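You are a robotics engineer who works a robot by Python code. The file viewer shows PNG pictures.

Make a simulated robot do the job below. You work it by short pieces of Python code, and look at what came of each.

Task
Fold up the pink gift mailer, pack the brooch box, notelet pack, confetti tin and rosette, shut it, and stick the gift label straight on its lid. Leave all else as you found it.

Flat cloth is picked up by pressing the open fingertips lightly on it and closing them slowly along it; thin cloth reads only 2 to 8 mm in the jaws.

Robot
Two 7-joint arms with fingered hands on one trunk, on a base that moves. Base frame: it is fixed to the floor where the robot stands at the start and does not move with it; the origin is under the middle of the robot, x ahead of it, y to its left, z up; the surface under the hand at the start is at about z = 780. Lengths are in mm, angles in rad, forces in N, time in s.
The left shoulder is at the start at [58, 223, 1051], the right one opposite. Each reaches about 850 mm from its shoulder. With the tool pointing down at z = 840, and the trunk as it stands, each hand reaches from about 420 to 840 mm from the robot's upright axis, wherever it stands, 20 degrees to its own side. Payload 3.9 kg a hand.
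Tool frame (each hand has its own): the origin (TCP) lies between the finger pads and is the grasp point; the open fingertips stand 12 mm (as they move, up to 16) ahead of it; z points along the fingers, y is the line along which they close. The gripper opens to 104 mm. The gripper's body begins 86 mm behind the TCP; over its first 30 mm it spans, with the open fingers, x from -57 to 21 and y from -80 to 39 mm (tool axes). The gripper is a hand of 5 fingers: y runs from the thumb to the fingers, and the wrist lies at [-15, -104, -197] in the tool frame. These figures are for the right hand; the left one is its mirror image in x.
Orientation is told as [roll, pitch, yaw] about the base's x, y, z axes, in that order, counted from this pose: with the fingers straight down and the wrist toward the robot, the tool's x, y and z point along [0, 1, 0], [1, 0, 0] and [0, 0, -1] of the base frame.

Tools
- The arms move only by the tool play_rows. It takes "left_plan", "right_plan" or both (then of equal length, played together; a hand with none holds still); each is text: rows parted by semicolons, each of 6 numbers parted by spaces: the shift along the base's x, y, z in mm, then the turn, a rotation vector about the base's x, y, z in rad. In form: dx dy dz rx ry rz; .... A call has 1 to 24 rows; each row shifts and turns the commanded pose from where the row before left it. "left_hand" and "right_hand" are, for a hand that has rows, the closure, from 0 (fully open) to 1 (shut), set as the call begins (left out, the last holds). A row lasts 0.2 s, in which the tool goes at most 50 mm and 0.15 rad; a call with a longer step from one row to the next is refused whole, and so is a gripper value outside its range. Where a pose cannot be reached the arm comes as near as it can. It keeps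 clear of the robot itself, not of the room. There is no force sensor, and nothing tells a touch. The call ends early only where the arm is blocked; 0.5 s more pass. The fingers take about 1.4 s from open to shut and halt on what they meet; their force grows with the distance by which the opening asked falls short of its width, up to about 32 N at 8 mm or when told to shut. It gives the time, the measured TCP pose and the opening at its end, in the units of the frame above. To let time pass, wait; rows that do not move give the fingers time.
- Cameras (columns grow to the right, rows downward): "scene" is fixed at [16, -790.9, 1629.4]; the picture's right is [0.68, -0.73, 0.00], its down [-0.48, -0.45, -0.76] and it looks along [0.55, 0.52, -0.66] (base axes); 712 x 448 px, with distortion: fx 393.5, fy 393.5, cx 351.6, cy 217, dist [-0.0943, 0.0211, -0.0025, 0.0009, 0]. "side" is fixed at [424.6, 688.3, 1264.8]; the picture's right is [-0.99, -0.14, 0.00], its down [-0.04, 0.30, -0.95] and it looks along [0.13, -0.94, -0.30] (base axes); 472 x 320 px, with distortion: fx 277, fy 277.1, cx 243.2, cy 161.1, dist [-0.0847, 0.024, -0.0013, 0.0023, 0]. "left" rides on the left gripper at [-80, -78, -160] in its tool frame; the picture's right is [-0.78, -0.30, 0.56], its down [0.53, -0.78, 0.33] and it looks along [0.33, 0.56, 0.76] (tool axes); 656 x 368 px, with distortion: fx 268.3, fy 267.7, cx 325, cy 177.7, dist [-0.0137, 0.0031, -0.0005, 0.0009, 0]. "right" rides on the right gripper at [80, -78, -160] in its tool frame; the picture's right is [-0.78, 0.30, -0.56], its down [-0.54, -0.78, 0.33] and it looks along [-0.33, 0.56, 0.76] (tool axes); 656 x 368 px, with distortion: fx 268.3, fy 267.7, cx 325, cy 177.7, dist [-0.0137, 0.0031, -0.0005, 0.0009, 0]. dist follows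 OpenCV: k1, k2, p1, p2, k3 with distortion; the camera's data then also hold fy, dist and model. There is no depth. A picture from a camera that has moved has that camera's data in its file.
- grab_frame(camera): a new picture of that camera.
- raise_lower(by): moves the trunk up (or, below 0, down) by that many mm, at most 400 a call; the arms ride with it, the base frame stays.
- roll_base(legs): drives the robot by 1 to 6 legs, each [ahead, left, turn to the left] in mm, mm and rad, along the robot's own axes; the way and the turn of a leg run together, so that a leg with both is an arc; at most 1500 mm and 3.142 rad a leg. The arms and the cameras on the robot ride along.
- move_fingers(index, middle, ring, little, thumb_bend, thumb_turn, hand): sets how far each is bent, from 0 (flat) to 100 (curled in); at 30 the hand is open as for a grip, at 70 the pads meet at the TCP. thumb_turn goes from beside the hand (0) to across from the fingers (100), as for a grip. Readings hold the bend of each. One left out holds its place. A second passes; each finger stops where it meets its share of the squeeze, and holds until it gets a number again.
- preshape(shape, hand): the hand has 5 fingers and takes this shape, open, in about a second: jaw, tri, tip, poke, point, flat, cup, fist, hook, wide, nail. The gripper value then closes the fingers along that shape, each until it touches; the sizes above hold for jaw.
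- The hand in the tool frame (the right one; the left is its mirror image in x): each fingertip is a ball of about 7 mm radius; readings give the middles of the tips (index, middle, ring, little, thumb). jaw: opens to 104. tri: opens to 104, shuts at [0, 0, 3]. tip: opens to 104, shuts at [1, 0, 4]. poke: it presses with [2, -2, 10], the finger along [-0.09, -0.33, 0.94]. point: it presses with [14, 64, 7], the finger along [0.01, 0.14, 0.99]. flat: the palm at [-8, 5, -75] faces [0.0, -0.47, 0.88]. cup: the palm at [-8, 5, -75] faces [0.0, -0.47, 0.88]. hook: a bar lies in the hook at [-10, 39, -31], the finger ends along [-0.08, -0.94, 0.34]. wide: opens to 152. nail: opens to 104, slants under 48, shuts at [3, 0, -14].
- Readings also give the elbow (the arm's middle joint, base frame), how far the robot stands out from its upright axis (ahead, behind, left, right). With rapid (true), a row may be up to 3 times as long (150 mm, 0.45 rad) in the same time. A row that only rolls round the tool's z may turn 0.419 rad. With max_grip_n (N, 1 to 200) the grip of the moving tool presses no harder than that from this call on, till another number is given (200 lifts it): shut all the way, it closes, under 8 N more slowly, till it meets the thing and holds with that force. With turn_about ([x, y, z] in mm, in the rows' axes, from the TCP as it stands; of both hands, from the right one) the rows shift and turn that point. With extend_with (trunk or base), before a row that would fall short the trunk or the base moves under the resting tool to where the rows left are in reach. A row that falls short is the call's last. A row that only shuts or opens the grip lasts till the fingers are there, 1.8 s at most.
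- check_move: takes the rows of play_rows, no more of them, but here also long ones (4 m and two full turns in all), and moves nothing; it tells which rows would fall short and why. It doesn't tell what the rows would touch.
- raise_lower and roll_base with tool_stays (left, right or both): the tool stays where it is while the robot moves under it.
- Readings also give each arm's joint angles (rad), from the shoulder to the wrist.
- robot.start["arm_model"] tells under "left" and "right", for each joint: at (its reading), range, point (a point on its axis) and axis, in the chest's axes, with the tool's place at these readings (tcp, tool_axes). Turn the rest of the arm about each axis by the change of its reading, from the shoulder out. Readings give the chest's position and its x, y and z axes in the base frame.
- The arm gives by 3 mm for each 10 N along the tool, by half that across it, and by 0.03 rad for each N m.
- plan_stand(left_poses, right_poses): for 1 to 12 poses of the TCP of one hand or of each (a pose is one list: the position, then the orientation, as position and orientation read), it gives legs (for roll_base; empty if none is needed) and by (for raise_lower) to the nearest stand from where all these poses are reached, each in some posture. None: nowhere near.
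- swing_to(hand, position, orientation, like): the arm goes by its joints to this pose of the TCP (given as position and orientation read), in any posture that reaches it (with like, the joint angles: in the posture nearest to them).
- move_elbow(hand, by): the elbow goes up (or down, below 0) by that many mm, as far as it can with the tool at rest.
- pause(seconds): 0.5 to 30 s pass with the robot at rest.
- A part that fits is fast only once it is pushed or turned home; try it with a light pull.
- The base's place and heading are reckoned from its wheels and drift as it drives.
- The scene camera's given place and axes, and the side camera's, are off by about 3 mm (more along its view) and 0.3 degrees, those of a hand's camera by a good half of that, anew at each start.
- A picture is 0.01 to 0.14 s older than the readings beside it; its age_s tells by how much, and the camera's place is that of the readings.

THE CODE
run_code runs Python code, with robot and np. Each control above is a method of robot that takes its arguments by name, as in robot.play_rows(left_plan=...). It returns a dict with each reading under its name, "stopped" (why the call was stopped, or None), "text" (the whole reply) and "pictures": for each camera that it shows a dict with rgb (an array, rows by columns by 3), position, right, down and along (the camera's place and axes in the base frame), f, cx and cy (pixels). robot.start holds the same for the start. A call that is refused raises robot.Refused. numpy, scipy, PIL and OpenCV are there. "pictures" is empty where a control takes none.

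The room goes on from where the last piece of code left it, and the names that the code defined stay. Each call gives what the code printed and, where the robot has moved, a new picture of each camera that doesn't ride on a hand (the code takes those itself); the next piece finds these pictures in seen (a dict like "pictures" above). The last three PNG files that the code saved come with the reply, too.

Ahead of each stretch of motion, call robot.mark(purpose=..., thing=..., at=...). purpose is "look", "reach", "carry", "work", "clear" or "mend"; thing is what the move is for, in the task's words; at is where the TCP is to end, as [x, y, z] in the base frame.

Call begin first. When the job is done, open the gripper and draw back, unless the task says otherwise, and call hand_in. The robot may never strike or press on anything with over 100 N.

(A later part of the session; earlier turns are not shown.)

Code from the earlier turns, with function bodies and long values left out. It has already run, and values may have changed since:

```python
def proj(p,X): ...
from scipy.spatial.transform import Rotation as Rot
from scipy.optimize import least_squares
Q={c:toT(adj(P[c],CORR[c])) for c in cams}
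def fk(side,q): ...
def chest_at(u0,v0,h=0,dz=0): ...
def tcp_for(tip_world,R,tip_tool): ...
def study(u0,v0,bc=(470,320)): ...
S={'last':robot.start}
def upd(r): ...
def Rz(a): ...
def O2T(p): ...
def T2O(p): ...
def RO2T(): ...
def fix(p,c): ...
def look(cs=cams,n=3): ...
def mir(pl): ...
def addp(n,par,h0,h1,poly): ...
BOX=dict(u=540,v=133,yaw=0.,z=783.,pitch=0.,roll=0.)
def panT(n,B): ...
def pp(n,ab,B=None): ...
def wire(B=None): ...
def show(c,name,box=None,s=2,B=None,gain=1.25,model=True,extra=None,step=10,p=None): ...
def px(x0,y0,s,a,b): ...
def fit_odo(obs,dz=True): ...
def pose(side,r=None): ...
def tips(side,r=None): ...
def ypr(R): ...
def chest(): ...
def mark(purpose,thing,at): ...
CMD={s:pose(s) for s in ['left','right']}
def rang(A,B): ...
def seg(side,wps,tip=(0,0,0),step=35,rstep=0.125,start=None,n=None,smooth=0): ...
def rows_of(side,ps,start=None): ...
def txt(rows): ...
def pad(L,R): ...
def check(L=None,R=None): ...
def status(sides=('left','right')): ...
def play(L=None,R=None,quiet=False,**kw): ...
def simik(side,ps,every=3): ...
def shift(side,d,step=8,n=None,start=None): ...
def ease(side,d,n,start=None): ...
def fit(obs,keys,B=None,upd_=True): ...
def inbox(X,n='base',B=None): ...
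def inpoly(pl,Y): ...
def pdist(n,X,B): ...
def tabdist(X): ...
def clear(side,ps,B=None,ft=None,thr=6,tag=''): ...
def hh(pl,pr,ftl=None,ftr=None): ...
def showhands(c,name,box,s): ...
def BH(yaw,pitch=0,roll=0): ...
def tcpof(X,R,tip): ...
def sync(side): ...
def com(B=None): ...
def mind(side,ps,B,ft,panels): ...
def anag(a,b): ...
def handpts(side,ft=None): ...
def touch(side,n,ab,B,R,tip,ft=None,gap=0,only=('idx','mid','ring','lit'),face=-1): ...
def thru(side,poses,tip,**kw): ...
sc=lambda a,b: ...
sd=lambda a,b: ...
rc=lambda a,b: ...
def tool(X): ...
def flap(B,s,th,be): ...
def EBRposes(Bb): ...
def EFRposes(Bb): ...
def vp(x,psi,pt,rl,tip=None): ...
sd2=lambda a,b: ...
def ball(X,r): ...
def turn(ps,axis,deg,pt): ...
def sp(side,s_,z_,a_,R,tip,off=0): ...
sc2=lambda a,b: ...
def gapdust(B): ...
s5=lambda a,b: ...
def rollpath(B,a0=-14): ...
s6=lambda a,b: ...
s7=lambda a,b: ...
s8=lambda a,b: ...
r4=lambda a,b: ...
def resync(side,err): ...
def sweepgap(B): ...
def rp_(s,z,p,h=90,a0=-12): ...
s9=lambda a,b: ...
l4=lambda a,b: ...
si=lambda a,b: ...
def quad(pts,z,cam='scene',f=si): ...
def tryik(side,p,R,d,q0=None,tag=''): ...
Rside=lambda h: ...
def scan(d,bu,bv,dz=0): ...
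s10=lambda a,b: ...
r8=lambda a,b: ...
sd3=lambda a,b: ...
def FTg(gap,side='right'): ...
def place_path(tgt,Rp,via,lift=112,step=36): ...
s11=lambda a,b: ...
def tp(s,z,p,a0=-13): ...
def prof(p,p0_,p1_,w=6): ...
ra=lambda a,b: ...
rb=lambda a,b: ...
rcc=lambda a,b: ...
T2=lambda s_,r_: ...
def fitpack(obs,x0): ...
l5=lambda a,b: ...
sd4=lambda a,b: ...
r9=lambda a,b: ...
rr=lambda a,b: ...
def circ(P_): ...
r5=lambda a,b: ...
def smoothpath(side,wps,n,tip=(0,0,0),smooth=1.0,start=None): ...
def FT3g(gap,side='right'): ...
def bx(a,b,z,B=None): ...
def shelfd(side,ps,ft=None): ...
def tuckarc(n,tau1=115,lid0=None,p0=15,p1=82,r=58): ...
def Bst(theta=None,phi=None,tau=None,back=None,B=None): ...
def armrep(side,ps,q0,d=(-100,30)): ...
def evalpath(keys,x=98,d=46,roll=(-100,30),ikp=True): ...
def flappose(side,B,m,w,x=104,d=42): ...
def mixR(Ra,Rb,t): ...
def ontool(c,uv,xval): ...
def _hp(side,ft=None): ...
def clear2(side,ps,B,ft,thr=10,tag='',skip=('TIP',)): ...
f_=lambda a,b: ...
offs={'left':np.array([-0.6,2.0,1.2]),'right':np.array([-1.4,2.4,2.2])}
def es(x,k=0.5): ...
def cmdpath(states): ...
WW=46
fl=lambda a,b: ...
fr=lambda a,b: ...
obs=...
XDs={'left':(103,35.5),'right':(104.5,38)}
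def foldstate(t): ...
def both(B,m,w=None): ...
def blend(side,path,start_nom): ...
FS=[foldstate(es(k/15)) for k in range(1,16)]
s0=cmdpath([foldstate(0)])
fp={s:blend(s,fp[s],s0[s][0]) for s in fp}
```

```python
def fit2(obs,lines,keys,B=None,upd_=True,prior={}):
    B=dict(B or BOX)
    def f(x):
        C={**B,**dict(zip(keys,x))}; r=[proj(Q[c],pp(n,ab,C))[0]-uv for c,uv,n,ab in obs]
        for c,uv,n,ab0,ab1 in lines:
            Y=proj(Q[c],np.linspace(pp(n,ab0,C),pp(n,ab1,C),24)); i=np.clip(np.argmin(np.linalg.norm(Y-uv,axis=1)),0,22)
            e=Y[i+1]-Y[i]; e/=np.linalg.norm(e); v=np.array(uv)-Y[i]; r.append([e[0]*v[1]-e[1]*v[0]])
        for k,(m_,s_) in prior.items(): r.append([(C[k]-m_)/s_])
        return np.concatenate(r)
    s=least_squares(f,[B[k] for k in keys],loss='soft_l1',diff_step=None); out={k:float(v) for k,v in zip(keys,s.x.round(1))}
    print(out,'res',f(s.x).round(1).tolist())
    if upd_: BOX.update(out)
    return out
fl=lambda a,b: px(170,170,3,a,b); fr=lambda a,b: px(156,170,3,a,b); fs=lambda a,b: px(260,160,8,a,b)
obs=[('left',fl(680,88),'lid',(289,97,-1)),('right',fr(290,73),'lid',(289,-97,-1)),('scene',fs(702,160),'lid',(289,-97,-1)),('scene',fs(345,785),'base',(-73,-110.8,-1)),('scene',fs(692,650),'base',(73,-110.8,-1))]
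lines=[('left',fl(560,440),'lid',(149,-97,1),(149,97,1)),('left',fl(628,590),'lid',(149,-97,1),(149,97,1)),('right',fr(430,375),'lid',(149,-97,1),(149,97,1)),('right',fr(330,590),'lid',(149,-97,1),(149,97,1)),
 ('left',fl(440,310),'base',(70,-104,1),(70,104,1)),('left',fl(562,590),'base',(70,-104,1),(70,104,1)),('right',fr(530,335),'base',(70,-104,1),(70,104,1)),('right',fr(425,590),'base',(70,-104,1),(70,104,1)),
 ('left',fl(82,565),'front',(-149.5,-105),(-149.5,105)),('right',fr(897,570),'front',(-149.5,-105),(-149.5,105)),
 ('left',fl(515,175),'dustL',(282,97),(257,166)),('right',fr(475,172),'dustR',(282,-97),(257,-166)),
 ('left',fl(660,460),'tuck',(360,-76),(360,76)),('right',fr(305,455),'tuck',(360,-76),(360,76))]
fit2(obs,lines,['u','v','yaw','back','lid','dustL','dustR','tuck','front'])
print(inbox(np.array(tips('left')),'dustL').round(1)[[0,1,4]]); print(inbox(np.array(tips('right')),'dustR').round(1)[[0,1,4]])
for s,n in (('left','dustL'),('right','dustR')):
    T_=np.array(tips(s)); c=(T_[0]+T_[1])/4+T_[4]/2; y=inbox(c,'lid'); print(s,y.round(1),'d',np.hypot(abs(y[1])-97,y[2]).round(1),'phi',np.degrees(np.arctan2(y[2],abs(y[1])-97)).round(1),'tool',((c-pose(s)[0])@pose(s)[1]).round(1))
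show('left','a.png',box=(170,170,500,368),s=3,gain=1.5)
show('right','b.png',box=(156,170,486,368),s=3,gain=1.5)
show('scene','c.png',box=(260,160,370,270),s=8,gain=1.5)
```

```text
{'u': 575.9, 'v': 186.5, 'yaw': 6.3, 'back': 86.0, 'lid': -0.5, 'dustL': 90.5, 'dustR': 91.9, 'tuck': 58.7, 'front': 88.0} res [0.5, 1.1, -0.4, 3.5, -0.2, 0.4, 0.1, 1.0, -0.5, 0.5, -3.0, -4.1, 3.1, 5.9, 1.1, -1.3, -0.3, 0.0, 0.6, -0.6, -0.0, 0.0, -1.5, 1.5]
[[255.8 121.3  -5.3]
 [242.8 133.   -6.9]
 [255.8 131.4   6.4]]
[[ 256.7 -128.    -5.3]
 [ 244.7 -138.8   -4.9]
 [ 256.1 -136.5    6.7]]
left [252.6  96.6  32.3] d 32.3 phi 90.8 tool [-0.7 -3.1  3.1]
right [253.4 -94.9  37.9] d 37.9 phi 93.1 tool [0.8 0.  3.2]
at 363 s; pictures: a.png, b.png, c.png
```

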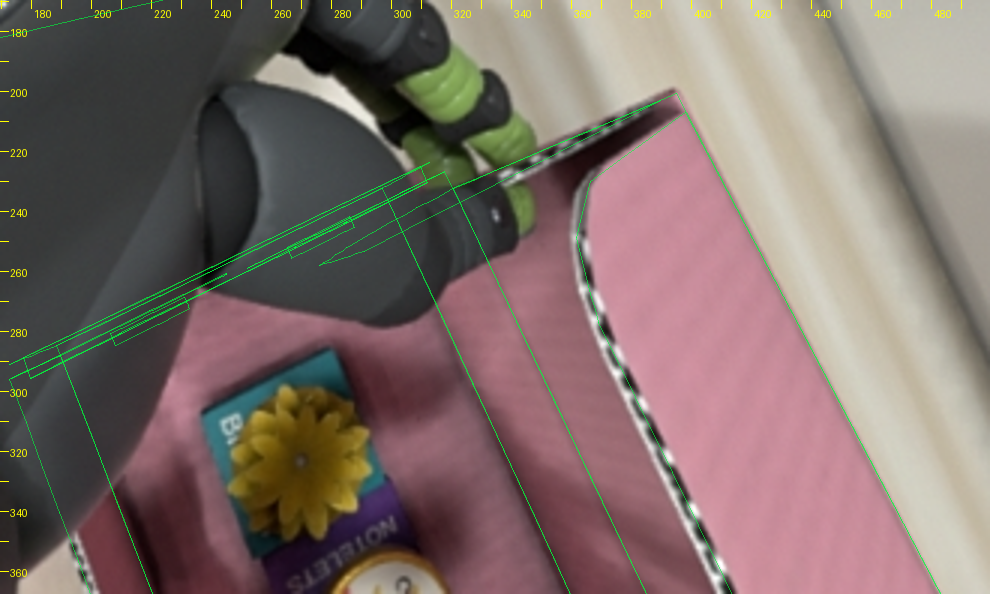

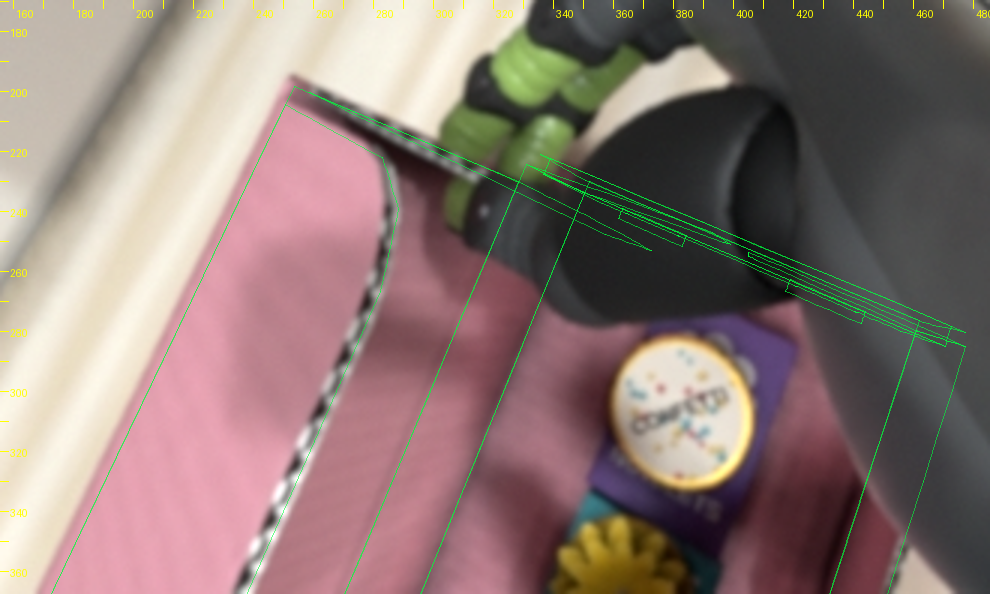

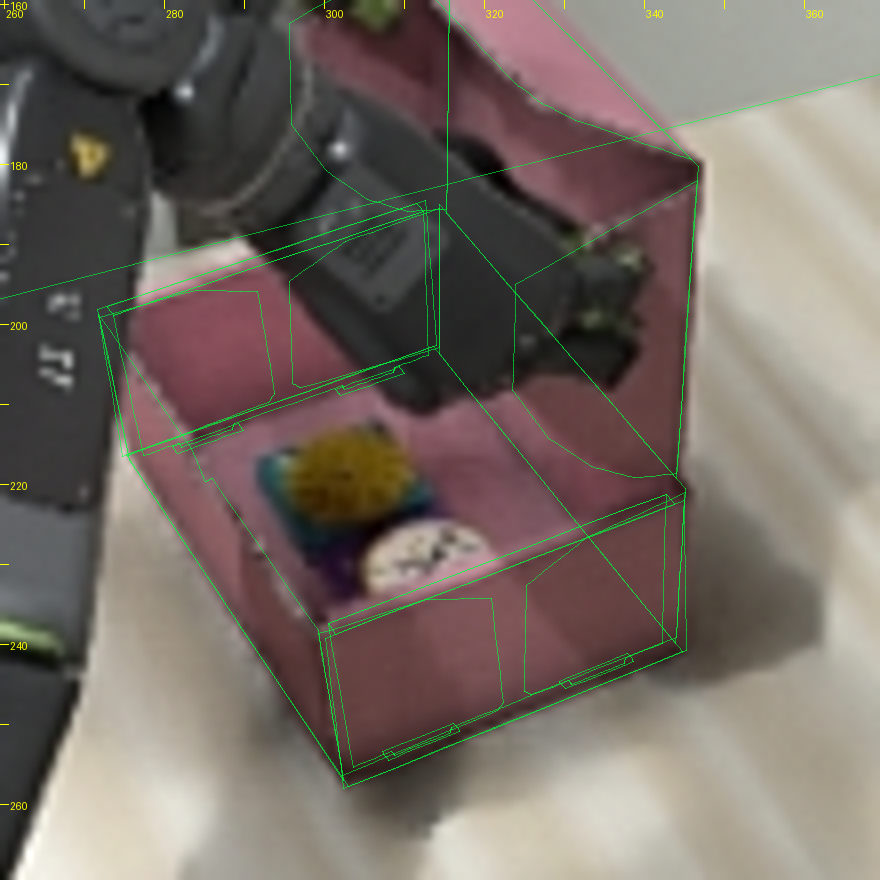

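```python
BOX['u']=577.0; BOX['v']=187.5
Rb,_=panT('base',BOX); adir,bdir=Rb[:,0],Rb[:,1]
hinge=pp('lid',(149,0)); th0=BOX['lid']+BOX['back']-90
def pull(th1,n,sq=4.0):
    o={'left':[],'right':[]}
    for k in range(1,n+1):
        t=es(k/n,0.6)
        for s,sg in (('left',-1),('right',1)):
            p,R=CMD[s]; o[s].append(turn((p+bdir*sg*sq*min(1,k/2),R),-bdir,(th1-th0)*t,hinge))
    return o
pl=pull(38,12)
ftl=np.array(S['last']['left_fingertips']); ftr=np.array(S['last']['right_fingertips'])
for k in (3,7,11):
    B=Bst(th0+(38-th0)*es((k+1)/12,.6),96,57); ms={}
    for s,ft in (('left',ftl),('right',ftr)):
        e=pose(s)[0]-CMD[s][0]; ms[s]=(pl[s][k][0]+e,pl[s][k][1]); clear2(s,ms[s],B,ft,thr=14,tag='%s %d %s'%(s,k,inbox(ms[s][0]).round()))
    print(hh(ms['left'],ms['right'],ftl,ftr))
t=check(L=pl['left'],R=pl['right'])
```

```text
left 3 [ 31.  96. 177.] | tuck:thumbB 14i; dustL:ringM 11o
right 3 [ 25. -93. 178.] | dustR:ringM 13o
wrist-wrist 61
left 7 [ -1.  96. 154.] | tuck:thumbB 13i; dustL:ringM 11o
right 7 [ -7. -93. 153.] | dustR:ringM 12o
wrist-wrist 61
left 11 [-13.  96. 138.] | tuck:thumbB 13i; earFL:litP 13o; dustL:ringM 10o; outL:litP 9o; spL:litP 9o; inL:litM 12i
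right 11 [-19. -93. 136.] | front:litD 11i; earFR:litP 8o; dustR:ringM 11o; outR:litP 5o; outR:palm 12o; spR:litP 5o; spR:palm 13o; inR:litP 7i
wrist-wrist 61
every row is in reach
left fingertips at the last pose, as now bent (base frame): [[631.0, 41.0, 929.0], [630.0, 42.0, 911.0], [572.0, 81.0, 897.0], [566.0, 83.0, 885.0], [620.0, 32.0, 922.0]]
right fingertips at the last pose, as now bent (base frame): [[574.0, -135.0, 926.0], [573.0, -135.0, 909.0], [504.0, -130.0, 893.0], [498.0, -128.0, 882.0], [571.0, -121.0, 920.0]]
at 363 s; pictures: scene, side
```

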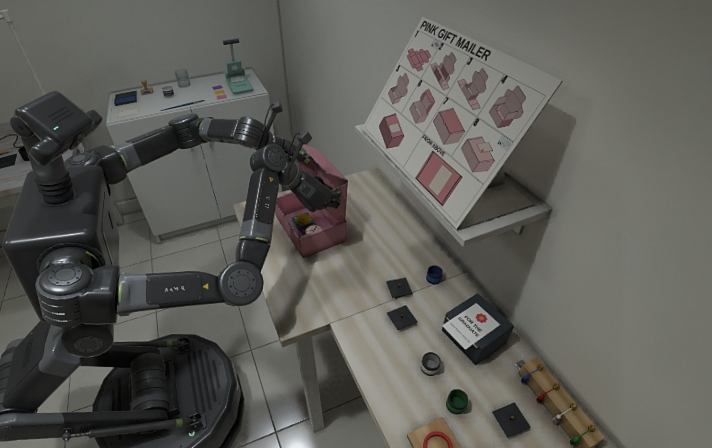

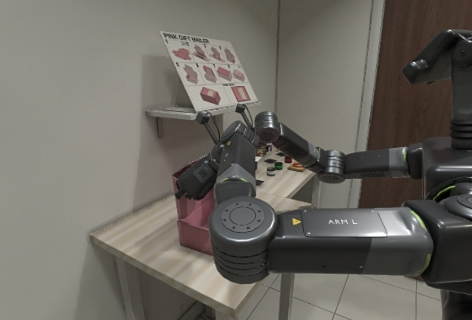

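```python
pl=pull(37,14)
mark('work','lid of the pink gift mailer',pl['right'][-1][0])
play(L=pl['left'],R=pl['right'])
BOX.update(Bst(37,96,57))
look()
show('scene','a.png',box=(260,160,370,270),s=8,gain=1.5)
show('side','b.png',box=(150,150,270,270),s=7.5,gain=1.4)
show('right','c.png',box=(156,150,486,368),s=3,gain=1.5)
```

```text
left tcp [554.8 283.7 921.2] [ 72.3  -6.5 -88.1] err [-0.3  8.3  0.8] [-0.2  0.3  2. ] q [ 1.04  0.6  -1.18  2.01 -0.44 -1.59  3.02] gap 0.1 bend [68.0, 70.0, 100.0, 100.0, 69.0, 100.0]
   tips [[562.4, 287.7, 932.2], [560.2, 288.2, 912.8], [490.2, 297.9, 898.5], [483.2, 297.6, 887.3], [554.2, 275.9, 924.1]]
right tcp [570.4  92.4 920.3] [-61.   -7.8  89.2] err [ 0.5 -4.4  3.4] [ 0.2 -0.1 -1.6] q [ 0.85  0.25 -0.94  1.86 -0.6  -1.34  2.76] gap 0.2 bend [69.0, 68.0, 100.0, 100.0, 70.0, 100.0]
   tips [[577.8, 86.9, 929.0], [577.6, 88.1, 911.4], [509.4, 67.4, 896.7], [502.5, 66.5, 884.9], [570.0, 99.5, 922.4]]
at 366 s; pictures: scene, side, a.png, b.png, c.png
```

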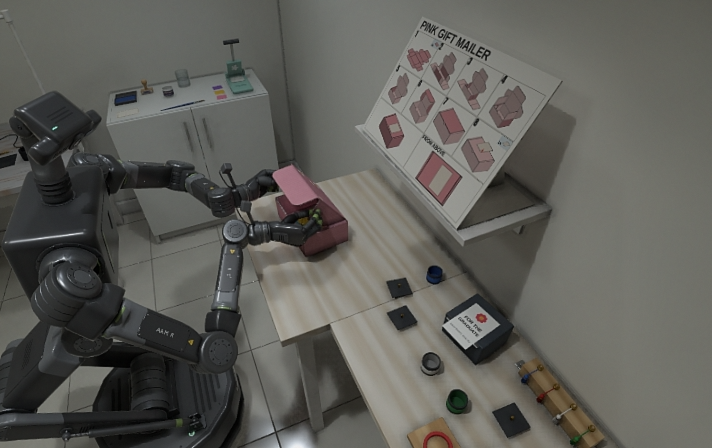

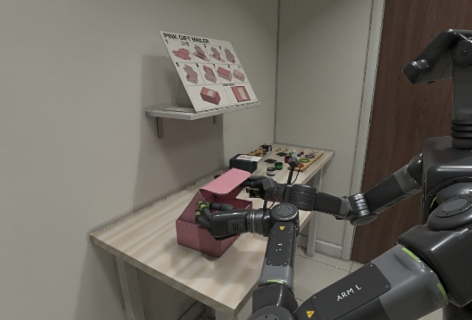

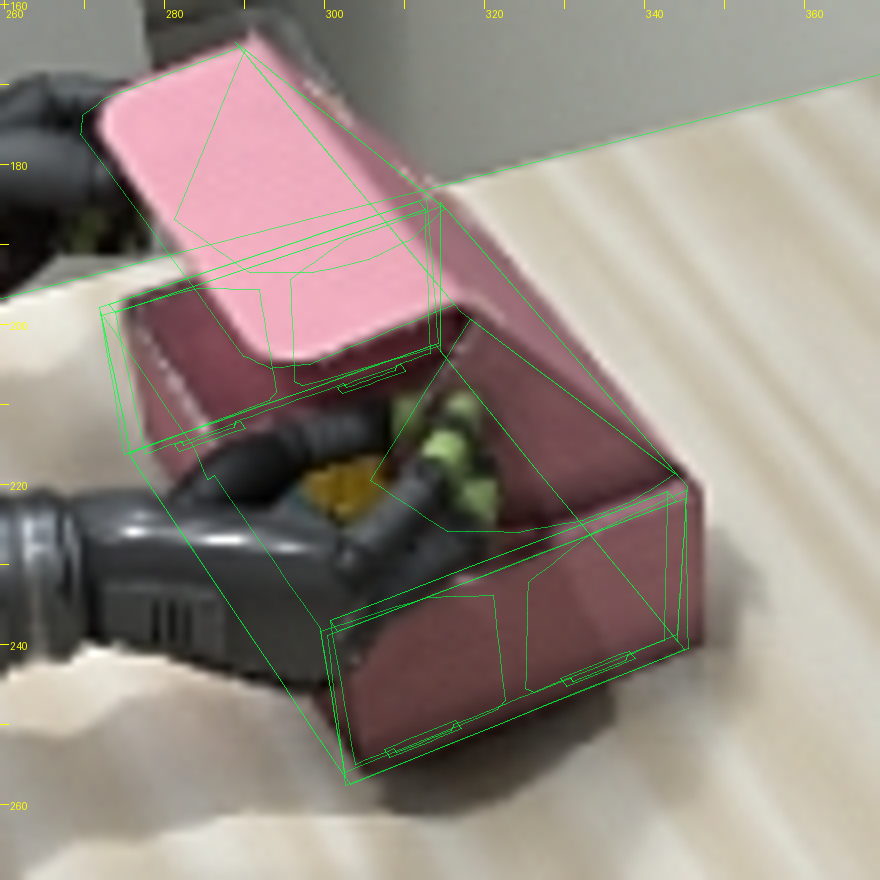

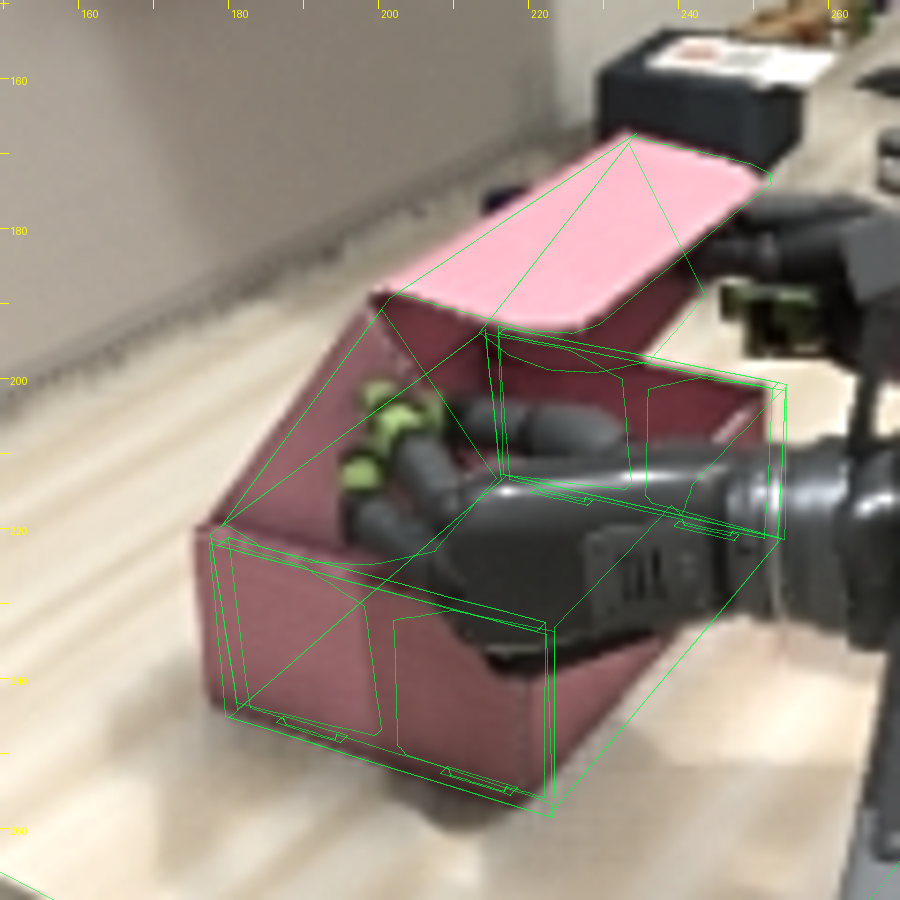

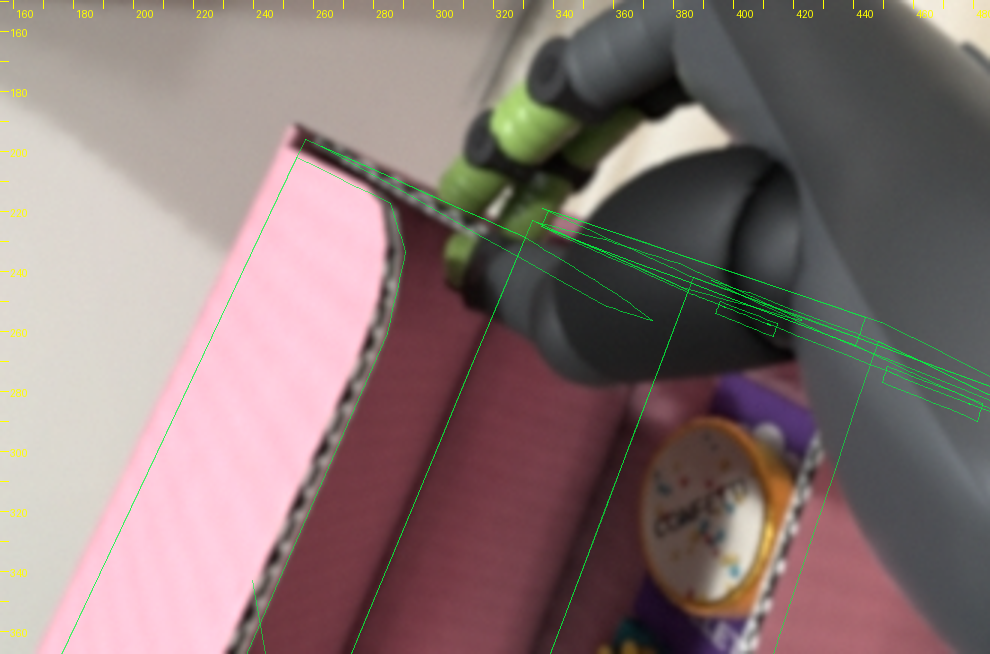

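```python
fs=lambda a,b: px(260,160,8,a,b); fd=lambda a,b: px(150,150,7.5,a,b); fr=lambda a,b: px(156,150,3,a,b)
obs=[('right',fr(293,124),'lid',(289,-97,-1)),('scene',fs(255,35),'lid',(289,97,-1)),('scene',fs(702,645),'base',(73,-110.8,-1)),('scene',fs(360,778),'base',(-73,-110.8,-1)),('side',fd(212,705),'base',(73,110.8,-1)),('side',fd(535,803),'base',(-73,110.8,-1)),('side',fd(370,290),'lid',(289,97,-1)),('side',fd(625,131),'lid',(289,-97,-1)),('side',fd(197,527),'back',(149,104,-1)),('scene',fs(700,487),'back',(149,-104,-1))]
lines=[('right',fr(775,570),'front',(-149.5,-105),(-149.5,105)),('right',fr(815,445),'front',(-149.5,-105),(-149.5,105)),('right',fr(310,465),'tuck',(360,-76),(360,76)),('right',fr(470,222),'dustR',(282,-97),(257,-166)),
 ('right',fr(432,430),'lid',(149,-97,1),(149,97,1)),('right',fr(575,530),'base',(70,-104,1),(70,104,1))]
fit2(obs,lines,['u','v','yaw','back','lid','dustR','tuck','front'])
for s,n in (('left','dustL'),('right','dustR')):
    T_=np.array(tips(s)); c=(T_[0]+T_[1])/4+T_[4]/2; y=inbox(c,'lid'); print(s,y.round(1),'d',np.hypot(abs(y[1])-97,y[2]).round(1),'phi',np.degrees(np.arctan2(y[2],abs(y[1])-97)).round(1))
look(['scene','side','left'],8)
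show('scene','a.png',box=(305,195,355,245),s=18,gain=2.2,model=False)
show('side','b.png',box=(170,185,220,235),s=18,gain=1.8,model=False)
show('left','c.png',box=(170,150,500,368),s=3,gain=1.6)
```

```text
{'u': 586.3, 'v': 186.5, 'yaw': 5.9, 'back': 87.5, 'lid': 39.0, 'dustR': 96.0, 'tuck': 58.5, 'front': 86.1} res [0.3, 0.2, 0.3, -0.2, 1.2, 0.4, 1.2, 0.8, -0.6, 0.7, -0.8, 1.2, 0.2, -0.5, -0.3, -0.8, -0.1, -0.1, 0.9, -0.4, -0.5, 0.5, 0.0, 0.0, 1.5, 1.8]
left [254.9  97.8  37.7] d 37.7 phi 88.7
right [255.2 -91.3  41.6] d 42.0 phi 97.9
at 366 s; pictures: a.png, b.png, c.png
```

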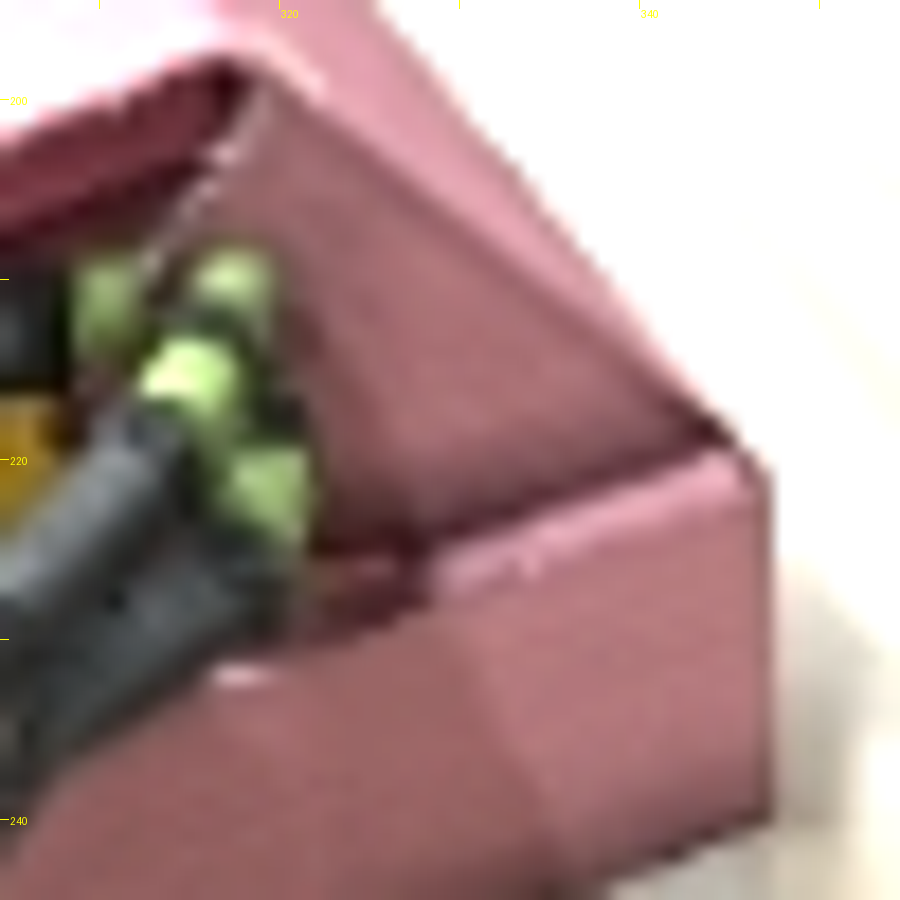

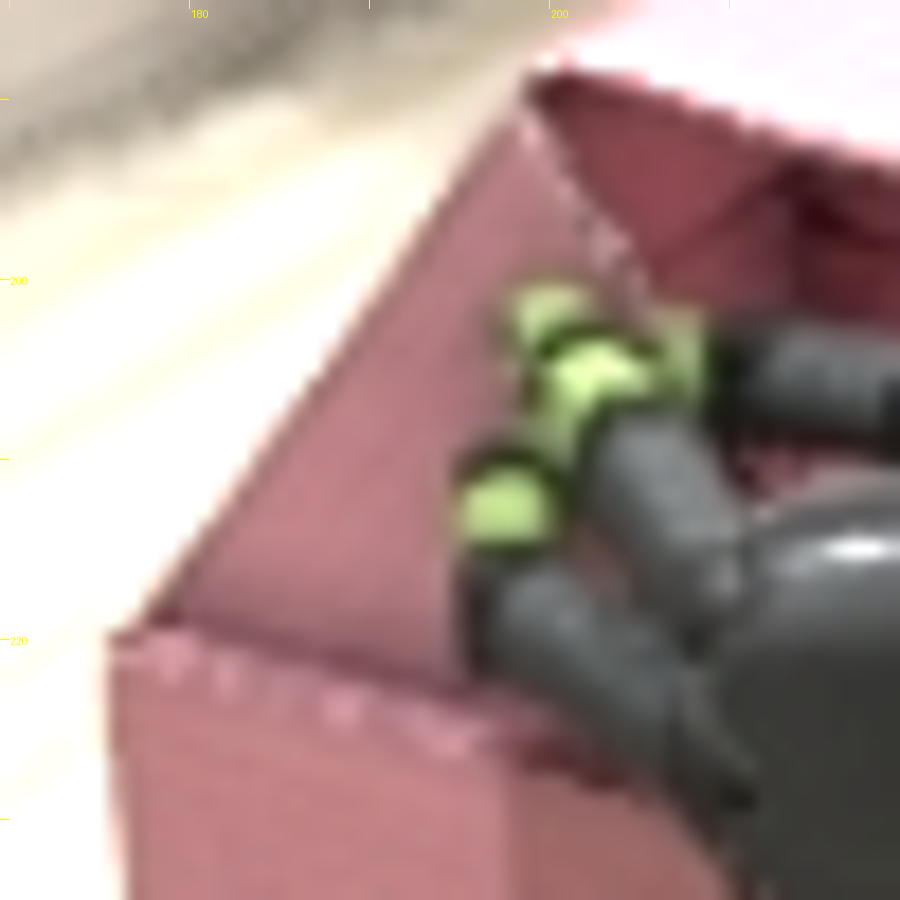

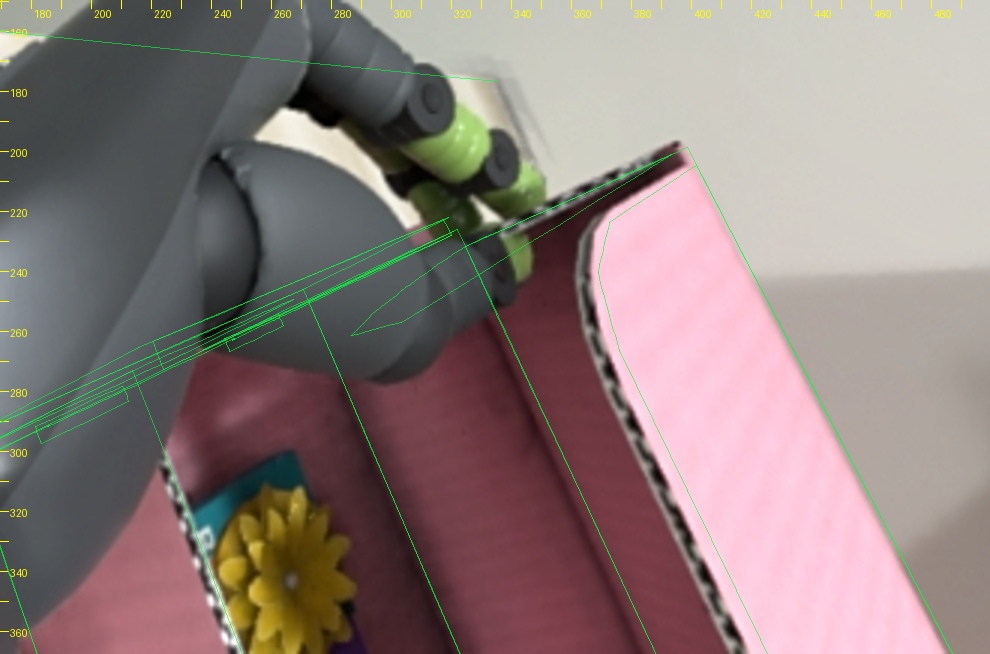

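```python
BOX['v']=187.3; BOX['dustL']=91
Rb,_=panT('base',BOX); adir,bdir=Rb[:,0],Rb[:,1]
ch0=chest(); qL=np.array(S['last']['left_joint angles']); shL=ch0[0]+ch0[1]@fk('left',qL)[2][1]; print('shoulder',shL)
def touchT(side,n,ab,B,R,ft,tipn=('idxTIP','midTIP','thumbTIP'),pen=0):
    H,r,nm=handpts(side,ft); k=[i for i,x in enumerate(nm) if x in tipn]
    Rp,_=panT(n,B); nrm=-Rp[:,2]; X=H[k]@R.T; h=X@nrm-r[k]; i=h.argmin()
    c=pp(n,(*ab,-1.3),B); p=c+nrm*(r[k][i]-pen)-X[i]
    return (p,R),nm[k[i]]
def rest(side,ps,B,ft,ex=('idxD','midD','thumbD')):
    H,r,nm=handpts(side,ft); X=H@ps[1].T+ps[0]
    k=np.array([not x.endswith('TIP') and H[i,2]<-9 for i,x in enumerate(nm)]); best=(1e9,'')
    for n in ('lid','tuck','dustL','dustR','outL','outR','spL','spR','front','back'):
        d,_=pdist(n,X[k],B); d=d-r[k]-1.3; i=d.argmin()
        if d[i]<best[0]: best=(d[i],n+':'+np.array(nm)[k][i])
    return best
B40=Bst(40,87,58); res=[]
ftc=FT3g(0,'left')
for hd in range(-100,-20,10):
  for pt in range(-10,41,10):
    for ro in range(-30,31,10):
        R=BH(hd,pt,ro)
        for x,b in ((70,35),(70,65),(85,35)):
            ps,who=touchT('left','lid',(149+x,b),B40,R,ftc)
            wr=ps[0]+R@np.array([15,-104,-197.]); D=np.linalg.norm(wr-shL)
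            if D>595: continue
            c=rest('left',ps,B40,ftc)
            if c[0]>1: res.append((round(np.degrees(rang(R,CMD['left'][1]))),hd,pt,ro,x,b,round(D),round(c[0],1),c[1],who))
for r_ in sorted(res)[:40]: print(r_)
```

```text
shoulder [  -1.75382536  353.27195176 1052.45012156]
(106, -30, 10, -30, 70, 35, 555, np.float64(1.1), 'lid:thumbB', 'thumbTIP')
(106, -30, 10, -30, 70, 65, 554, np.float64(1.1), 'lid:thumbB', 'thumbTIP')
(106, -30, 10, -30, 85, 35, 546, np.float64(1.1), 'lid:thumbB', 'thumbTIP')
(110, -30, 0, -30, 70, 35, 580, np.float64(4.0), 'lid:thumbD', 'thumbTIP')
(110, -30, 0, -30, 70, 65, 579, np.float64(4.0), 'lid:thumbD', 'thumbTIP')
(110, -30, 0, -30, 85, 35, 572, np.float64(4.0), 'lid:thumbD', 'thumbTIP')
(114, -40, 10, -30, 70, 35, 583, np.float64(2.6), 'lid:thumbD', 'thumbTIP')
(114, -40, 10, -30, 70, 65, 583, np.float64(2.6), 'lid:thumbD', 'thumbTIP')
(114, -40, 10, -30, 85, 35, 574, np.float64(2.6), 'lid:thumbD', 'thumbTIP')
(115, -30, 0, -20, 70, 35, 569, np.float64(3.3), 'lid:thumbD', 'thumbTIP')
(115, -30, 0, -20, 70, 65, 566, np.float64(3.3), 'lid:thumbD', 'thumbTIP')
(115, -30, 0, -20, 85, 35, 561, np.float64(3.3), 'lid:thumbD', 'thumbTIP')
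(118, -40, 10, -20, 70, 35, 563, np.float64(1.5), 'lid:thumbD', 'thumbTIP')
(118, -40, 10, -20, 70, 65, 562, np.float64(1.5), 'lid:thumbD', 'thumbTIP')
(118, -40, 10, -20, 85, 35, 555, np.float64(1.5), 'lid:thumbD', 'thumbTIP')
(119, -50, 20, -30, 85, 35, 587, np.float64(1.6), 'lid:thumbD', 'thumbTIP')
(119, -30, -10, -20, 85, 35, 593, np.float64(6.0), 'lid:thumbD', 'thumbTIP')
(120, -30, 0, -10, 70, 35, 558, np.float64(2.3), 'lid:thumbD', 'thumbTIP')
(120, -30, 0, -10, 70, 65, 554, np.float64(2.3), 'lid:thumbD', 'thumbTIP')
(120, -30, 0, -10, 85, 35, 550, np.float64(2.3), 'lid:thumbD', 'thumbTIP')
(122, -40, 0, -20, 70, 35, 590, np.float64(4.1), 'lid:thumbD', 'thumbTIP')
(122, -40, 0, -20, 70, 65, 587, np.float64(4.1), 'lid:thumbD', 'thumbTIP')
(122, -40, 0, -20, 85, 35, 581, np.float64(4.1), 'lid:thumbD', 'thumbTIP')
(125, -50, 10, -20, 70, 35, 589, np.float64(2.7), 'lid:thumbD', 'thumbTIP')
(125, -50, 10, -20, 70, 65, 587, np.float64(2.7), 'lid:thumbD', 'thumbTIP')
(125, -50, 10, -20, 85, 35, 580, np.float64(2.7), 'lid:thumbD', 'thumbTIP')
(125, -30, -10, -10, 70, 35, 593, np.float64(5.0), 'lid:thumbD', 'thumbTIP')
(125, -30, -10, -10, 70, 65, 588, np.float64(5.0), 'lid:thumbD', 'thumbTIP')
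(125, -30, -10, -10, 85, 35, 585, np.float64(5.0), 'lid:thumbD', 'thumbTIP')
(127, -40, 0, -10, 70, 35, 573, np.float64(2.8), 'lid:thumbD', 'thumbTIP')
(127, -40, 0, -10, 70, 65, 569, np.float64(2.8), 'lid:thumbD', 'thumbTIP')
(127, -40, 0, -10, 85, 35, 565, np.float64(2.8), 'lid:thumbD', 'thumbTIP')
(128, -60, 20, -20, 85, 35, 590, np.float64(1.8), 'lid:thumbD', 'thumbTIP')
(131, -30, -10, 0, 70, 35, 585, np.float64(3.6), 'lid:thumbD', 'thumbTIP')
(131, -30, -10, 0, 70, 65, 578, np.float64(3.6), 'lid:thumbD', 'thumbTIP')
(131, -30, -10, 0, 85, 35, 577, np.float64(3.6), 'lid:thumbD', 'thumbTIP')
(134, -50, 0, -10, 70, 35, 590, np.float64(3.5), 'lid:thumbD', 'thumbTIP')
(134, -50, 0, -10, 70, 65, 586, np.float64(3.5), 'lid:thumbD', 'thumbTIP')
(134, -50, 0, -10, 85, 35, 582, np.float64(3.5), 'lid:thumbD', 'thumbTIP')
(136, -60, 10, -10, 70, 35, 587, np.float64(2.3), 'lid:thumbD', 'thumbTIP')
at 366 s; pictures: none, as the robot has not moved
```

```python
hinge=pp('lid',(149,0)); th0=BOX['lid']+BOX['back']-90; print('theta',th0)
ftl=np.array(S['last']['left_fingertips']); ftr=np.array(S['last']['right_fingertips'])
stA={'left':[],'right':[]}
for k in range(1,5):
    t=es(k/4)
    for s,o in (('left',6.),('right',-11.)):
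        p,R=CMD[s]; stA[s].append(turn((p+bdir*o*t,R),-bdir,3.0*t,hinge))
B39=Bst(th0+3,87,58)
for s,ft in (('left',ftl),('right',ftr)):
    ps=(stA[s][-1][0]+offs[s],stA[s][-1][1]); clear2(s,ps,B39,ft,thr=14,tag='%s %s'%(s,inbox(ps[0]).round()))
# left: out, round, onto the lid
RLp=BH(-35,0,-20); LB=28; LX=70
pL,RL=stA['left'][-1]; pL=pL+offs['left']
outL=[(pL-RL[:,2]*d+np.array([0,0,d*0.3]),RL) for d in (8,22,40)]
for ps in outL: clear2('left',ps,B39,FT3g(26,'left'),thr=12,tag='outL %s'%inbox(ps[0]).round(),skip=('none',))
pressL,_=touchT('left','lid',(149+LX,LB),B39,RLp,ftc)
nl=-panT('lid',B39)[0][:,2]
wl=[(bx(-45,150,175),mixR(RL,RLp,0.3)),(bx(5,135,205),mixR(RL,RLp,0.65)),(pressL[0]+nl*35+bdir*30+[0,0,15],mixR(RL,RLp,0.93)),(pressL[0]+nl*10,RLp)]
goL=seg('left',wl,step=30,rstep=0.14,smooth=0.8,start=outL[-1])
for i,ps in enumerate(goL): clear2('left',ps,B39,FT3g(10,'left'),thr=22,tag='L%d %s %s'%(i,inbox(ps[0]).round(),hh(ps,stA['right'][-1],FT3g(10,'left'),ftr)),skip=('none',))
simik('left',stA['left']+outL+goL)
# right: out, round, onto the tuck
RRp=BH(0,50,0); RB=-18; ftp=FT3g(42)
pR,RR=stA['right'][-1]; pR=pR+offs['right']
outR=[(pR-RR[:,2]*d+np.array([0,0,d*0.3]),RR) for d in (8,22,40)]
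B41=Bst(41,87,58)
pushR,_=touchT('right','tuck',(288+50,RB),B41,RRp,ftp,tipn=('idxTIP','midTIP'))
wr=[(bx(-105,-125,165),mixR(RR,RRp,0.3)),(bx(-125,-75,190),mixR(RR,RRp,0.7)),(pushR[0]+[-12,-5,25],mixR(RR,RRp,0.97)),(pushR[0]+[0,0,8],RRp)]
goR=seg('right',wr,step=30,rstep=0.14,smooth=0.8,start=outR[-1])
for i,ps in enumerate(outR+goR): clear2('right',ps,B41,ftp,thr=20,tag='R%d %s %s'%(i,inbox(ps[0]).round(),hh(pressL,ps,ftc,ftp)),skip=('none',))
simik('right',stA['right']+outR+goR)
for th,ta,r_ in [(41,58,50),(44,76,50),(48,92,50),(55,105,50),(61,108,48),(66,104,44)]:
    B=Bst(th,87,ta); a,w1=touchT('left','lid',(149+LX,LB),B,RLp,ftc); b,w2=touchT('right','tuck',(288+r_,RB),B,RRp,ftp,tipn=('idxTIP','midTIP'))
    clear2('right',b,B,ftp,thr=14,tag='%d %d tip %s R %s %s %s'%(th,ta,inbox(pp('tuck',(360,0),B)).round(),inbox(b[0]).round(),hh(a,b,ftc,ftp),w1))
```

```text
theta 36.5
left [-25.  99. 134.] | front:litM 7i; earFL:litM 8o; dustL:ringM 11o; outL:litM 5o; spL:litM 5o; inL:litM 7i
right [-30. -97. 131.] | front:litM 3i; earFR:litM 3o; dustR:ringP 13o; outR:litP 0o; spR:litP 0o; inR:litM 3i
outL [-33. 102. 136.] | front:litM 9i; tuck:thumbB 12i; earFL:litM 11o; dustL:midTIP 11o; dustL:thumbTIP 8i; outL:litM 8o; spL:litM 9o; inL:litM 12i
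outL [-45. 108. 140.] | tuck:thumbB 11i; dustL:thumbTIP 11i
outL [-61. 116. 145.] | 
L0 [-58. 124. 151.] wrist-wrist 122 | tuck:thumbD 20i
L1 [-54. 131. 158.] wrist-wrist 152 | 
L2 [-51. 138. 164.] wrist-wrist 181 | 
L3 [-47. 145. 171.] thumbTIP-thumbB 205 | 
L4 [-41. 148. 177.] thumbTIP-thumbB 210 | 
L5 [-32. 146. 183.] thumbTIP-thumbB 211 | 
L6 [-23. 143. 188.] thumbTIP-thumbB 212 | 
L7 [-14. 141. 194.] thumbTIP-thumbB 213 | 
L8 [ -5. 138. 199.] thumbTIP-thumbB 215 | 
L9 [  6. 132. 202.] thumbTIP-thumbB 214 | 
L10 [ 20. 117. 199.] idxTIP-thumbTIP 205 | lid:thumbTIP 21o; dustL:thumbTIP 21o
L11 [ 35.  98. 192.] idxTIP-thumbTIP 189 | lid:thumbTIP 22o; dustL:thumbTIP 22o
L12 [ 50.  80. 186.] idxTIP-thumbTIP 175 | 
L13 [ 63.  61. 179.] idxTIP-thumbTIP 163 | 
L14 [ 63.  43. 165.] idxTIP-thumbTIP 144 | 
L15 [ 52.  24. 147.] idxTIP-thumbTIP 118 | lid:idxTIP 21o; lid:thumbTIP 7o
0 [ 1.01  0.58 -1.15  1.99 -0.47 -1.53  3.  ] 0.0 elbow [214. 518. 869.] wrist [333. 244. 920.]
3 [ 0.93  0.58 -1.1   1.99 -0.56 -1.48  3.  ] 0.0 elbow [200. 518. 853.] wrist [330. 249. 906.]
6 [ 0.89  0.66 -1.09  2.15 -0.56 -1.56  2.97] 0.0 elbow [183. 541. 856.] wrist [292. 265. 919.]
9 [ 1.01  0.98 -1.08  2.22 -0.25 -1.14  2.79] 0.0 elbow [151. 616. 928.] wrist [301. 354. 956.]
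12 [ 1.28  1.15 -1.18  2.09  0.21 -0.69  2.36] 0.0 elbow [136. 645. 991.] wrist [ 339.  421. 1008.]
15 [ 1.69  1.09 -1.46  1.81  1.1  -0.48  1.4 ] 0.0 elbow [ 165.  636. 1046.] wrist [ 406.  453. 1068.]
18 [ 1.73  0.8  -1.39  1.39  1.69 -0.76  0.54] 0.0 elbow [ 239.  576. 1055.] wrist [ 499.  430. 1108.]
21 [ 1.77  0.43 -1.38  0.88  1.82 -1.06  0.06] 0.0 elbow [ 304.  473. 1067.] wrist [ 582.  365. 1120.]
22 [ 1.76  0.38 -1.4   0.87  1.81 -1.08  0.03] 0.0 elbow [ 309.  458. 1064.] wrist [ 584.  339. 1110.]
R0 [ -37. -100.  133.] idxTIP-thumbTIP 110 | front:ringM 18i; front:litM 5i; tuck:thumbB 8i; earFR:ringM 20o; earFR:litM 6o; dustR:idxTIP 18o; dustR:midTIP 16o; dustR:thumbTIP 19i; dustR:ringM 16o; outR:ringM 18o; outR:litM 4o; spR:ringM 18o; spR:litM 4o; inR:ringM 19i; inR:litM 8i
R1 [ -49. -106.  137.] idxTIP-thumbTIP 123 | front:litM 14o; tuck:thumbB 9i; earFR:litM 15o; outR:litP 12o; spR:litP 13o; inR:litP 18i
R2 [ -66. -114.  142.] idxTIP-thumbTIP 141 | tuck:thumbD 13i
R3 [ -76. -117.  148.] idxTIP-thumbTIP 151 | tuck:thumbD 15i
R4 [ -86. -120.  154.] thumbB-thumbTIP 161 | tuck:thumbTIP 18i
R5 [ -97. -123.  160.] thumbB-thumbTIP 171 | 
R6 [-105. -121.  166.] thumbB-thumbTIP 177 | 
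R7 [-110. -113.  171.] thumbB-thumbTIP 176 | 
R8 [-114. -103.  176.] thumbB-thumbTIP 174 | 
R9 [-118.  -93.  181.] thumbB-idxTIP 170 | 
R10 [-122.  -83.  186.] thumbB-idxTIP 164 | 
R11 [-122.  -72.  189.] cam-idxP 150 | 
R12 [-117.  -60.  190.] cam-idxP 132 | 
R13 [-110.  -47.  189.] cam-idxP 113 | 
R14 [-102.  -35.  186.] cam-idxP 99 | 
R15 [-89. -27. 172.] thumbB-idxTIP 89 | tuck:idxTIP 8o; tuck:midTIP 8o; tuck:thumbTIP 20i
0 [ 0.84  0.27 -0.94  1.85 -0.6  -1.29  2.79] 0.0 elbow [ 209. -164.  811.] wrist [346.  85. 917.]
3 [ 0.81  0.3  -0.95  1.85 -0.65 -1.24  2.84] 0.0 elbow [ 201. -174.  807.] wrist [345.  76. 903.]
6 [ 0.77  0.37 -0.94  2.02 -0.64 -1.32  2.8 ] 0.0 elbow [ 186. -195.  803.] wrist [309.  58. 916.]
9 [ 0.85  0.52 -1.02  2.18 -0.55 -1.4   2.44] 0.0 elbow [ 195. -239.  834.] wrist [280.  31. 942.]
12 [ 1.    0.53 -1.12  2.26 -0.46 -1.5   2.07] 0.0 elbow [ 222. -244.  865.] wrist [263.  38. 970.]
15 [ 1.18  0.47 -1.23  2.27 -0.35 -1.61  1.7 ] 0.0 elbow [ 259. -224.  901.] wrist [254.  62. 999.]
18 [ 1.35  0.36 -1.33  2.14 -0.23 -1.62  1.39] 0.0 elbow [ 292. -189.  939.] wrist [ 273.  104. 1013.]
19 [ 1.36  0.34 -1.37  2.07 -0.23 -1.58  1.35] 0.0 elbow [ 295. -182.  942.] wrist [ 285.  115. 1002.]
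41 58 tip [-88.   0. 171.] R [-89. -27. 164.] thumbB-idxTIP 87 thumbTIP | tuck:idxTIP 0o; tuck:midTIP 1o
44 76 tip [-84.  -0. 142.] R [-91. -26. 141.] thumbB-idxTIP 86 thumbTIP | tuck:idxTIP 0o; tuck:midTIP 0o
48 92 tip [-75.   0. 115.] R [-89. -27. 119.] thumbB-idxD 84 thumbTIP | tuck:idxTIP 0o; tuck:midTIP 0o
55 105 tip [-64.   0.  90.] R [-85. -27.  94.] thumbB-idxP 79 thumbTIP | tuck:idxTIP 0o; tuck:midTIP 0o
61 108 tip [-61.  -0.  74.] R [-86. -27.  81.] thumbB-idxP 77 thumbTIP | lid:midP 11i; tuck:idxTIP 0o; tuck:midTIP 0o
66 104 tip [-65.  -0.  63.] R [-90. -27.  73.] thumbB-idxP 78 thumbTIP | front:idxTIP 9i; front:midTIP 9i; lid:midP 9i; tuck:idxTIP 0o; tuck:midTIP 0o
at 366 s; pictures: none, as the robot has not moved
```

```python
mark('work','dust flaps of the pink gift mailer',CMD['right'][0]-bdir*11)
play(L=ease('left',bdir*6.5+[0,0,0.5],3),R=ease('right',-bdir*11,3),quiet=True); status()
mark('clear','left dust flap of the pink gift mailer',CMD['left'][0]-CMD['left'][1][:,2]*40+[0,0,12])
play(L=[CMD['left']],left_hand=0.75,max_grip_n=6)
BOX.update(Bst(36.5,87,58))
look()
show('scene','a.png',box=(260,160,370,270),s=8,gain=1.5)
show('side','b.png',box=(150,150,270,270),s=7.5,gain=1.4)
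show('left','c.png',box=(170,150,500,368),s=3,gain=1.5)
```

```text
left tcp [552.8 287.3 921.5] [ 71.6  -6.3 -88.1] err [-1.6  5.5  0.6] [-0.   0.2  1.3] q [ 0.96  0.59 -1.08  2.02 -0.47 -1.54  2.95] gap 0.1 bend [69.0, 70.0, 100.0, 100.0, 69.0, 100.0]
   tips [[558.3, 289.8, 932.9], [557.3, 290.8, 912.3], [488.5, 302.4, 898.7], [481.5, 302.1, 887.5], [552.2, 279.5, 924.4]]
right tcp [569.5  85.7 920.5] [-60.1  -7.7  89.1] err [-1.6 -0.2  3.6] [ 0.  -0.1 -0.6] q [ 0.77  0.22 -0.84  1.88 -0.62 -1.26  2.68] gap 0.0 bend [70.0, 69.0, 100.0, 100.0, 70.0, 100.0]
   tips [[576.0, 82.3, 928.6], [576.7, 81.5, 911.6], [508.8, 59.7, 897.0], [501.9, 58.6, 885.2], [568.5, 92.3, 921.7]]
left tcp [553.5 283.2 923.1] [ 70.4  -6.4 -88.1] err [-0.9  1.3  2.2] [-0.1  0.2  0.2] q [ 0.96  0.59 -1.08  2.03 -0.47 -1.52  2.95] gap 27.4 bend [60.0, 60.0, 95.0, 96.0, 59.0, 100.0]
   tips [[564.3, 301.7, 929.2], [563.5, 300.5, 913.1], [496.5, 293.7, 900.5], [491.1, 293.2, 890.6], [549.0, 263.1, 925.9]]
right tcp [569.1  88.6 920.5] [-59.4  -7.8  89.2] err [-2.   2.7  3.6] [ 0.1 -0.2  0.1] q [ 0.77  0.22 -0.84  1.88 -0.61 -1.25  2.68] gap 0.0 bend [70.0, 70.0, 100.0, 100.0, 71.0, 100.0]
   tips [[576.0, 85.0, 929.1], [575.4, 84.8, 911.4], [508.8, 61.8, 896.9], [501.9, 60.7, 885.0], [568.0, 95.1, 921.7]]
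at 369 s; pictures: scene, side, a.png, b.png, c.png
```

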